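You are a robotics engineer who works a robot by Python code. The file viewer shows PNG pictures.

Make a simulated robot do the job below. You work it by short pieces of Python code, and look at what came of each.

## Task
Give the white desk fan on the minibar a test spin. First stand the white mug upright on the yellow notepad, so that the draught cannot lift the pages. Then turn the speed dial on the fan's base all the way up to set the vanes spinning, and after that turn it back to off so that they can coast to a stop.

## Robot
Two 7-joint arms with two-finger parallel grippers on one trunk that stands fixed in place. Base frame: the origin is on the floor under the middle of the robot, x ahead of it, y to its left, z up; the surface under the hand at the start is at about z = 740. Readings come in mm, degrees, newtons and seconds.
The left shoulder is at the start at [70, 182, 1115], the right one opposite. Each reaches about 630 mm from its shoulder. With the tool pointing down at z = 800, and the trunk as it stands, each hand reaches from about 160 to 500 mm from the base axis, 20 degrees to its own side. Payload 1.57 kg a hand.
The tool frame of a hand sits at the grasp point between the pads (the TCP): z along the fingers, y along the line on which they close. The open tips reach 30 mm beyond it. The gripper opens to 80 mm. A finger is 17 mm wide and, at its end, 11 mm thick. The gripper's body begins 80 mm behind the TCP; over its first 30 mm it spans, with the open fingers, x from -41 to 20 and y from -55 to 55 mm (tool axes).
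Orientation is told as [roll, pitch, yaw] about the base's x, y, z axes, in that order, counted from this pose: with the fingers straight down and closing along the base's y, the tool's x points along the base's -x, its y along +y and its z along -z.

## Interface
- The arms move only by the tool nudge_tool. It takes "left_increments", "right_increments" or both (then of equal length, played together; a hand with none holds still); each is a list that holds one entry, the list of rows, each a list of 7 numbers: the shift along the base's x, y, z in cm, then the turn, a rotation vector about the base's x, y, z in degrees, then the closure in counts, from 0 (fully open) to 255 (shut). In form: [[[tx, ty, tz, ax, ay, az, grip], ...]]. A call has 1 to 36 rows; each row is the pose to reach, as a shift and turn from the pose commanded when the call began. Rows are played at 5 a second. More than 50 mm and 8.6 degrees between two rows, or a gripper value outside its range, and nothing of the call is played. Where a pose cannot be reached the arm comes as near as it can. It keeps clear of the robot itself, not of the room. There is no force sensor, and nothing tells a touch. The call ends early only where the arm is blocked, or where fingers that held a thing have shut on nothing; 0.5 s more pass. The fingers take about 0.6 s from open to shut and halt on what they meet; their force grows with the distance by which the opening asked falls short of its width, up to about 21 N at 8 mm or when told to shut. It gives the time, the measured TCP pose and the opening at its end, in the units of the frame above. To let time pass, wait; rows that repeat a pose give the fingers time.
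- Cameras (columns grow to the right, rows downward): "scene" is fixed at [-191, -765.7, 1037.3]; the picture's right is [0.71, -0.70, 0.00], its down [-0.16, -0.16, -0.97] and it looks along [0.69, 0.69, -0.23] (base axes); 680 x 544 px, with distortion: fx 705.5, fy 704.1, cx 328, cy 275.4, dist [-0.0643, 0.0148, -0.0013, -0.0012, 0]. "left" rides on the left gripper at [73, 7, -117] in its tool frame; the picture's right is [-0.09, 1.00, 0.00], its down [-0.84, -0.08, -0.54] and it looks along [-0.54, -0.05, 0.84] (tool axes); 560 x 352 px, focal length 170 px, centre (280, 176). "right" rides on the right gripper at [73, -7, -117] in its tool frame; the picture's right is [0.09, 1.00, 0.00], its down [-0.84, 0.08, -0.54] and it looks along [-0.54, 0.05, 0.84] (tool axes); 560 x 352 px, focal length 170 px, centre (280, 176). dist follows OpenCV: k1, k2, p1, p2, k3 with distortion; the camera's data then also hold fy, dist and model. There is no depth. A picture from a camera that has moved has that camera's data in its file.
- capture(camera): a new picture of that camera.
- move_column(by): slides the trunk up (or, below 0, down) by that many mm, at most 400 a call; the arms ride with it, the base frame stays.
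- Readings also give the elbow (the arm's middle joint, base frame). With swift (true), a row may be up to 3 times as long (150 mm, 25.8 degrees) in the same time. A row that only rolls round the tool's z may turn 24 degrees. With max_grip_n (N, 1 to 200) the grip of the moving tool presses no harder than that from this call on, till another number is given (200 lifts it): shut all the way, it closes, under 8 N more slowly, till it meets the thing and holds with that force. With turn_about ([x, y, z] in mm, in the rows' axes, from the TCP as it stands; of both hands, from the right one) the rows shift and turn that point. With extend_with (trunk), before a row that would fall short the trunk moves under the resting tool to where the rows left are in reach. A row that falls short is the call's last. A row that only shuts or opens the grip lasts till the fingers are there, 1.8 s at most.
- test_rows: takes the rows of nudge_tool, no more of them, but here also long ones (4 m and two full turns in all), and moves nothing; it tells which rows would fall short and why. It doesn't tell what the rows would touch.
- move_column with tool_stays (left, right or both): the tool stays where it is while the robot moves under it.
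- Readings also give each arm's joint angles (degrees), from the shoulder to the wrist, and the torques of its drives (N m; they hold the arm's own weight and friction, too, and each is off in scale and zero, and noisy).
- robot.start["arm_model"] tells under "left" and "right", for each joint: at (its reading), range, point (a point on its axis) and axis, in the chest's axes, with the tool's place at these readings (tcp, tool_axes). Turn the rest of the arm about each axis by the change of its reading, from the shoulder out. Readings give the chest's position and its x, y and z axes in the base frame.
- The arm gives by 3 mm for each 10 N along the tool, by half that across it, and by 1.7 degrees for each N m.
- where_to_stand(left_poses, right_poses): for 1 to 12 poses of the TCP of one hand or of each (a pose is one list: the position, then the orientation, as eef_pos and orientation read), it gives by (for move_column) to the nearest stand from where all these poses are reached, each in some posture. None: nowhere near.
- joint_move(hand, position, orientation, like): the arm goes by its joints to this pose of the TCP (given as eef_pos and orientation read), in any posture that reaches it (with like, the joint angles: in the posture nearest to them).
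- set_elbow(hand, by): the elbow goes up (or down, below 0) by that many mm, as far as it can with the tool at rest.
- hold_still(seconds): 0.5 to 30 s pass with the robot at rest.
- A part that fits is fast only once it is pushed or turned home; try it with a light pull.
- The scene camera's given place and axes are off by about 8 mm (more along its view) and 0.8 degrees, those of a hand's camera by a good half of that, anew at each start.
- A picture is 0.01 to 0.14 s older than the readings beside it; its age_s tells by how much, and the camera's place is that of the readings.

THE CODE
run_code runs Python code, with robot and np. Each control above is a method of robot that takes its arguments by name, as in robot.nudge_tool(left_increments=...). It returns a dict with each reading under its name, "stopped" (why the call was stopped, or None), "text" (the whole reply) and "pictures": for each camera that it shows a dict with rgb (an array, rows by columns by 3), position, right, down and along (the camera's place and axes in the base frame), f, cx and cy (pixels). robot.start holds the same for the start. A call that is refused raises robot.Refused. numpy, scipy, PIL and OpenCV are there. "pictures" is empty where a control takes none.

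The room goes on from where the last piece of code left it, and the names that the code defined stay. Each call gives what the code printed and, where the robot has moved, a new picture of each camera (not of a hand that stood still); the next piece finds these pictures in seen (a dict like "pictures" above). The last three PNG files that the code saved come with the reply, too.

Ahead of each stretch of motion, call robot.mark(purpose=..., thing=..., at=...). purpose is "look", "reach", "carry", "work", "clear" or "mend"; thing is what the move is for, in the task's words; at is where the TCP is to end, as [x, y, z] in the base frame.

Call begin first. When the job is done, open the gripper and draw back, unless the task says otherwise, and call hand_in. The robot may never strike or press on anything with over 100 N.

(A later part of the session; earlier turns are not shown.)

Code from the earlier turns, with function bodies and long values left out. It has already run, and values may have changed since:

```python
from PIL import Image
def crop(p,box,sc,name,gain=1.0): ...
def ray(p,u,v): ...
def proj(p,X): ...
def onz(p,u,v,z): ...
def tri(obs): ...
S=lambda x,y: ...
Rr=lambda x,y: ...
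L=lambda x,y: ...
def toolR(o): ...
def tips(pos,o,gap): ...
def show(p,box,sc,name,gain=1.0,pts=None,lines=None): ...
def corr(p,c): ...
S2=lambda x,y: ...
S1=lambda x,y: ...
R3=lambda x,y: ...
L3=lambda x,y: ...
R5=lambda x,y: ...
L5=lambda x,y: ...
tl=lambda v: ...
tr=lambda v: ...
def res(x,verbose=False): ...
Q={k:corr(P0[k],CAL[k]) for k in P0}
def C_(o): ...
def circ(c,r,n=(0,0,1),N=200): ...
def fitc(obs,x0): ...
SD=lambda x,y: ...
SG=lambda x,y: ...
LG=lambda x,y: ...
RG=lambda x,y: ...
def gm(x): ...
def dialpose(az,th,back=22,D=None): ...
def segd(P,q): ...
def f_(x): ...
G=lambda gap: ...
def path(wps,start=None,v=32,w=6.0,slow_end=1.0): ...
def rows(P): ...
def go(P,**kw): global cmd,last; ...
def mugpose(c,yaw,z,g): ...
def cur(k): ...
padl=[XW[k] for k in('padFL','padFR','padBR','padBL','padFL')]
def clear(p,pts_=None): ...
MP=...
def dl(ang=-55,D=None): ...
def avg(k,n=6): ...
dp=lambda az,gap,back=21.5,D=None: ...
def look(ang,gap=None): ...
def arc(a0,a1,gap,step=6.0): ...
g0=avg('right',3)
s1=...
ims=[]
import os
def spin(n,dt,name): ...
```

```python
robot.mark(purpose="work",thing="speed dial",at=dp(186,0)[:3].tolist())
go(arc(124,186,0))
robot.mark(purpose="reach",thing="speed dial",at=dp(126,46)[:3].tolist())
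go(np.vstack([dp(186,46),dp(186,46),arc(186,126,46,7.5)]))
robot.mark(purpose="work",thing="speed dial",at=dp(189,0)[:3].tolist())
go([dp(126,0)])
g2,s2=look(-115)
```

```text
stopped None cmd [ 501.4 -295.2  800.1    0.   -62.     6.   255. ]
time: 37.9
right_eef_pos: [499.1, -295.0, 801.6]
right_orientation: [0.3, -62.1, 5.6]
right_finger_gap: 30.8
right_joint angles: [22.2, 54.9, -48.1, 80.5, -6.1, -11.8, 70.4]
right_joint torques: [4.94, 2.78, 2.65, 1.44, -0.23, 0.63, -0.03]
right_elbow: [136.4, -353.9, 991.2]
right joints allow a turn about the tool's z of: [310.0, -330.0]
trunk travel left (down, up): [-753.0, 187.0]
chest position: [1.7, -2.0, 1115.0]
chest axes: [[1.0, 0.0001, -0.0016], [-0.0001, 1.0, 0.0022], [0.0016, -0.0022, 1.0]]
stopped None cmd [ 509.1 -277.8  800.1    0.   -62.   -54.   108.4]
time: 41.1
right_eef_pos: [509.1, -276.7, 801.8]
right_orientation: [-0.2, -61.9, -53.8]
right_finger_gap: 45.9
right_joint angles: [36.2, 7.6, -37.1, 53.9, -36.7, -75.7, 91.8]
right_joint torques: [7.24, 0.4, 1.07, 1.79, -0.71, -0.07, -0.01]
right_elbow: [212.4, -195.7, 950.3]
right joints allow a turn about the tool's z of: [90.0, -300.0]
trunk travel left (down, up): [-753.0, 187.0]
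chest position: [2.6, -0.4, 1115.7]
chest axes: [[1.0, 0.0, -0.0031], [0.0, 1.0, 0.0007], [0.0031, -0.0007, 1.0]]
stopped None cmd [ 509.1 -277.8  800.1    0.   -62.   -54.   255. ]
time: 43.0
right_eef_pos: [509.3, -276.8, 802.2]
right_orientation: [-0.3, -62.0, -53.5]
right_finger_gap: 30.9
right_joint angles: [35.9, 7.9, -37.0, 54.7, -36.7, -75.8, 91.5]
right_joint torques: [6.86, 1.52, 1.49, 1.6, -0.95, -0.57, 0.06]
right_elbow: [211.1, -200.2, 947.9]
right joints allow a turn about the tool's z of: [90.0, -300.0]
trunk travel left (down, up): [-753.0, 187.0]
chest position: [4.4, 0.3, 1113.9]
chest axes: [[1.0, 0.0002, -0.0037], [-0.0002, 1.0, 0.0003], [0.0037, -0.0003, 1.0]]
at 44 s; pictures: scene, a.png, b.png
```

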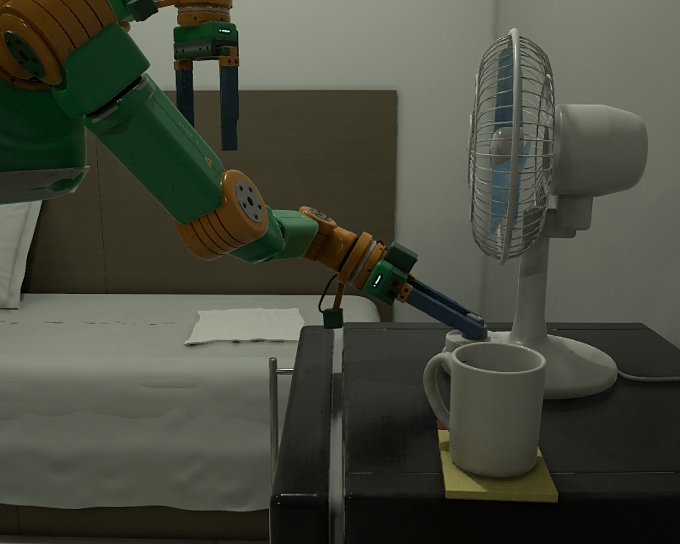

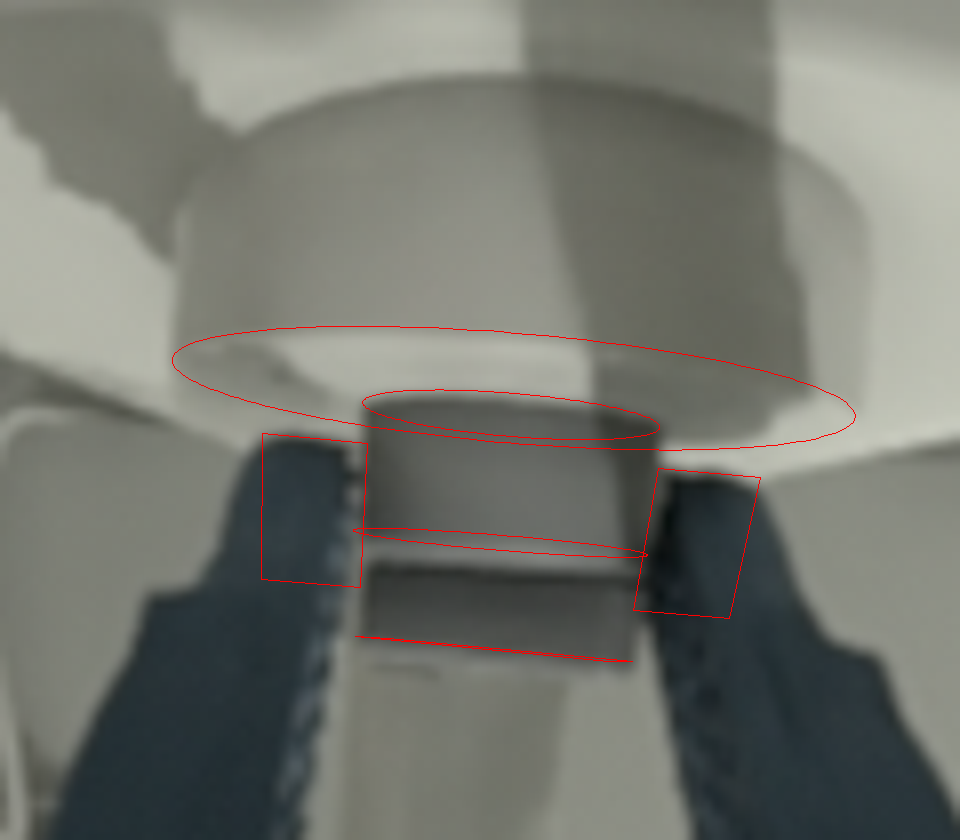

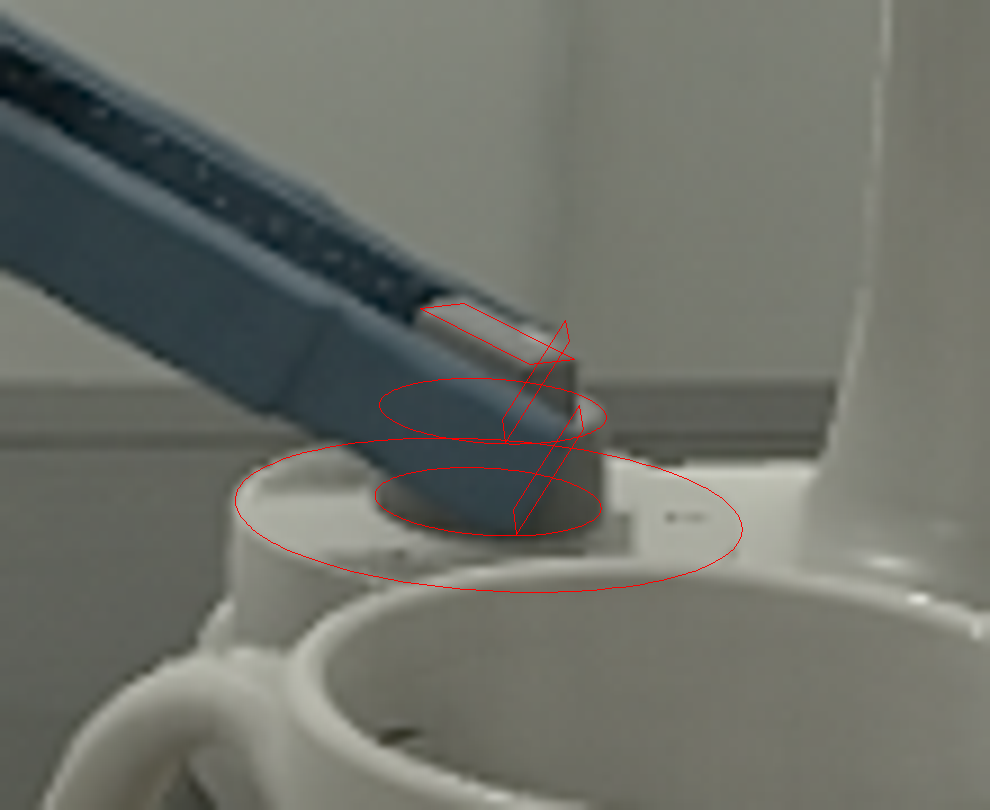

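```python
go(arc(126,189,0))
c=dp(189,46)
Wd=path([dp(188,48,70),[385,-285,875,0,-60,3,0]],start=c)
print(np.min([clear(p) for p in Wd],0),np.min([clear(p,MP) for p in Wd],0))
t=robot.test_rows(right_increments=rows(Wd))['text'];print(t)
if t.startswith('every') and last['stopped'] is None and np.min([clear(p,MP) for p in Wd])>15:
    robot.mark(purpose="clear",thing="speed dial",at=Wd[-1][:3].tolist())
    go(np.vstack([c,c,Wd]))
    pe=avg('scene',3)
    show(pe,(435,300,525,370),10,'a.png',1.3,lines=dl(-55))
    show(Q['scene'],(435,300,525,370),10,'b.png',1.3,lines=dl(-55))
```

```text
stopped None cmd [ 501.6 -296.2  800.1    0.   -62.     9.   255. ]
time: 48.7
right_eef_pos: [501.5, -295.9, 801.4]
right_orientation: [0.0, -62.0, 8.9]
right_finger_gap: 31.4
right_joint angles: [24.0, 55.9, -50.3, 77.5, -3.2, -6.5, 67.8]
right_joint torques: [5.01, 4.76, 2.8, 0.36, -0.1, -0.12, 0.0]
right_elbow: [137.4, -354.4, 995.4]
right joints allow a turn about the tool's z of: [310.0, -340.0]
trunk travel left (down, up): [-753.0, 187.0]
chest position: [3.6, -1.1, 1116.7]
chest axes: [[1.0, 0.0004, -0.0025], [-0.0004, 1.0, 0.0005], [0.0025, -0.0005, 1.0]]
[ 52.3  24.2  55.9 135.3] [65.1 39.5 40.  28.3]
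every row is in reach
stopped None cmd [ 385. -285.  875.    0.  -60.    3.   -0.]
time: 51.9
right_eef_pos: [384.1, -284.3, 874.6]
right_orientation: [0.4, -60.2, 2.9]
right_finger_gap: 79.8
right_joint angles: [-56.3, 81.5, 15.2, 130.4, -18.6, -35.1, 95.0]
right_joint torques: [3.34, 3.03, 2.9, 0.73, -0.51, -0.1, 0.04]
right_elbow: [60.1, -397.3, 1080.8]
right joints allow a turn about the tool's z of: [210.0, -270.0]
trunk travel left (down, up): [-753.0, 187.0]
chest position: [2.8, -2.0, 1115.4]
chest axes: [[1.0, 0.0, -0.0019], [0.0, 1.0, 0.0017], [0.0019, -0.0017, 1.0]]
at 52 s; pictures: scene, right, a.png, b.png
```

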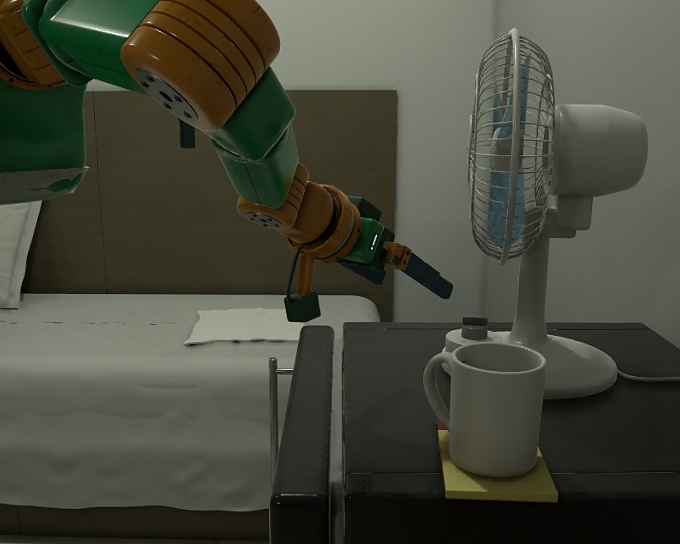

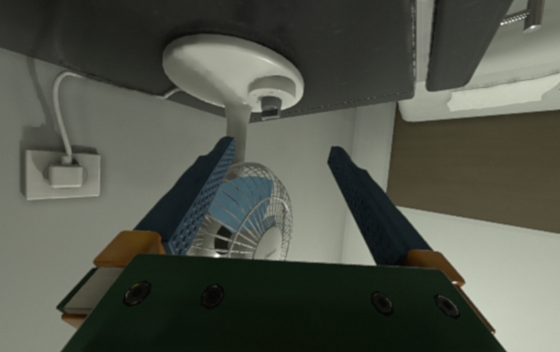

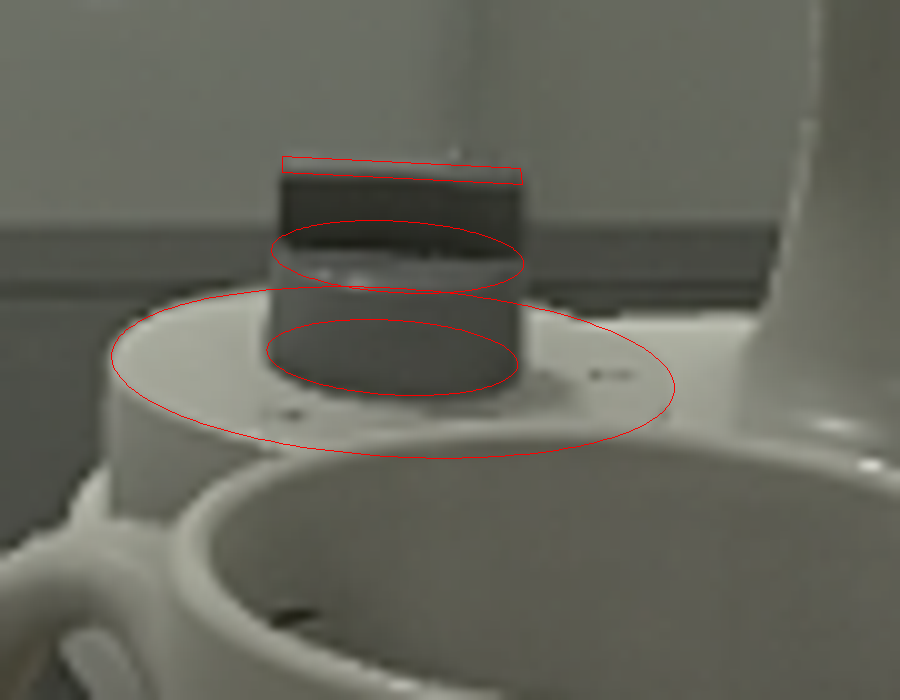

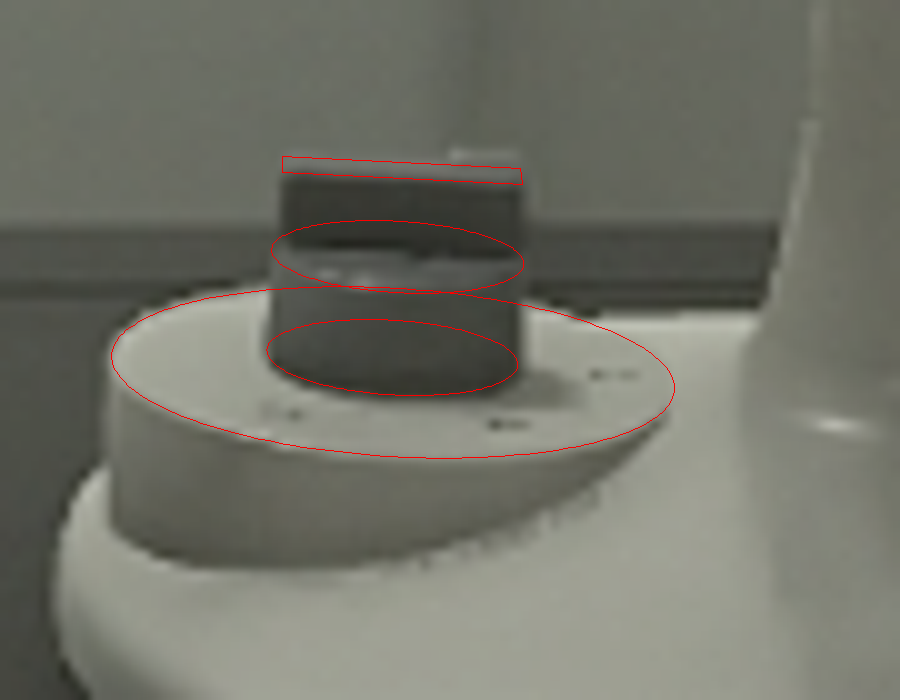

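```python
spin(4,2.0,'b.png')
show(avg('left',3),(40,60,260,260),4,'a.png',1.3,lines=[padl])
```

```text
55.1 57.1 59.1 61.1 [1.5, 1.9, 2.9]
at 61 s; pictures: scene, b.png, a.png
```

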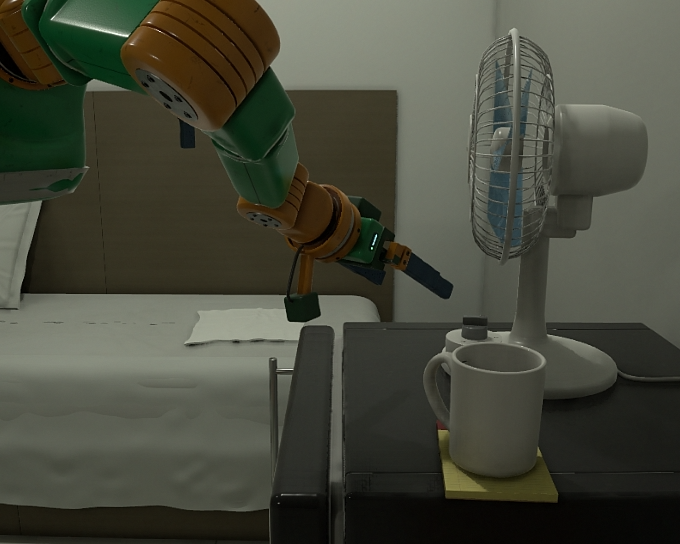

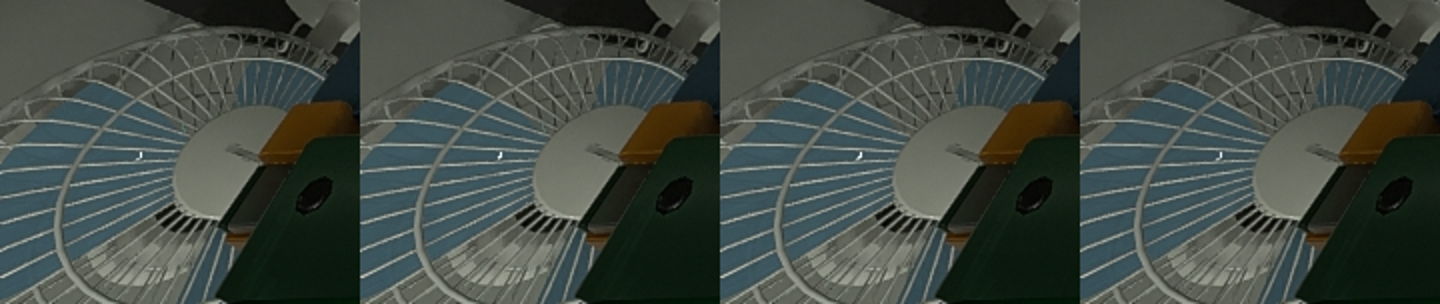

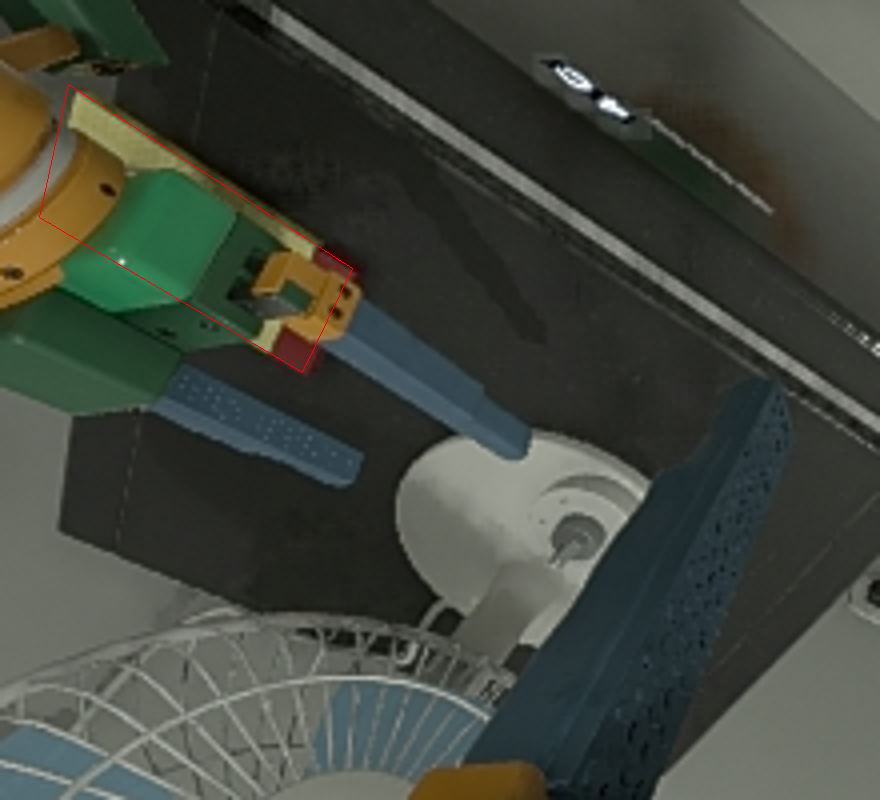

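Request:
hand_in()

```text
Handed in.
```

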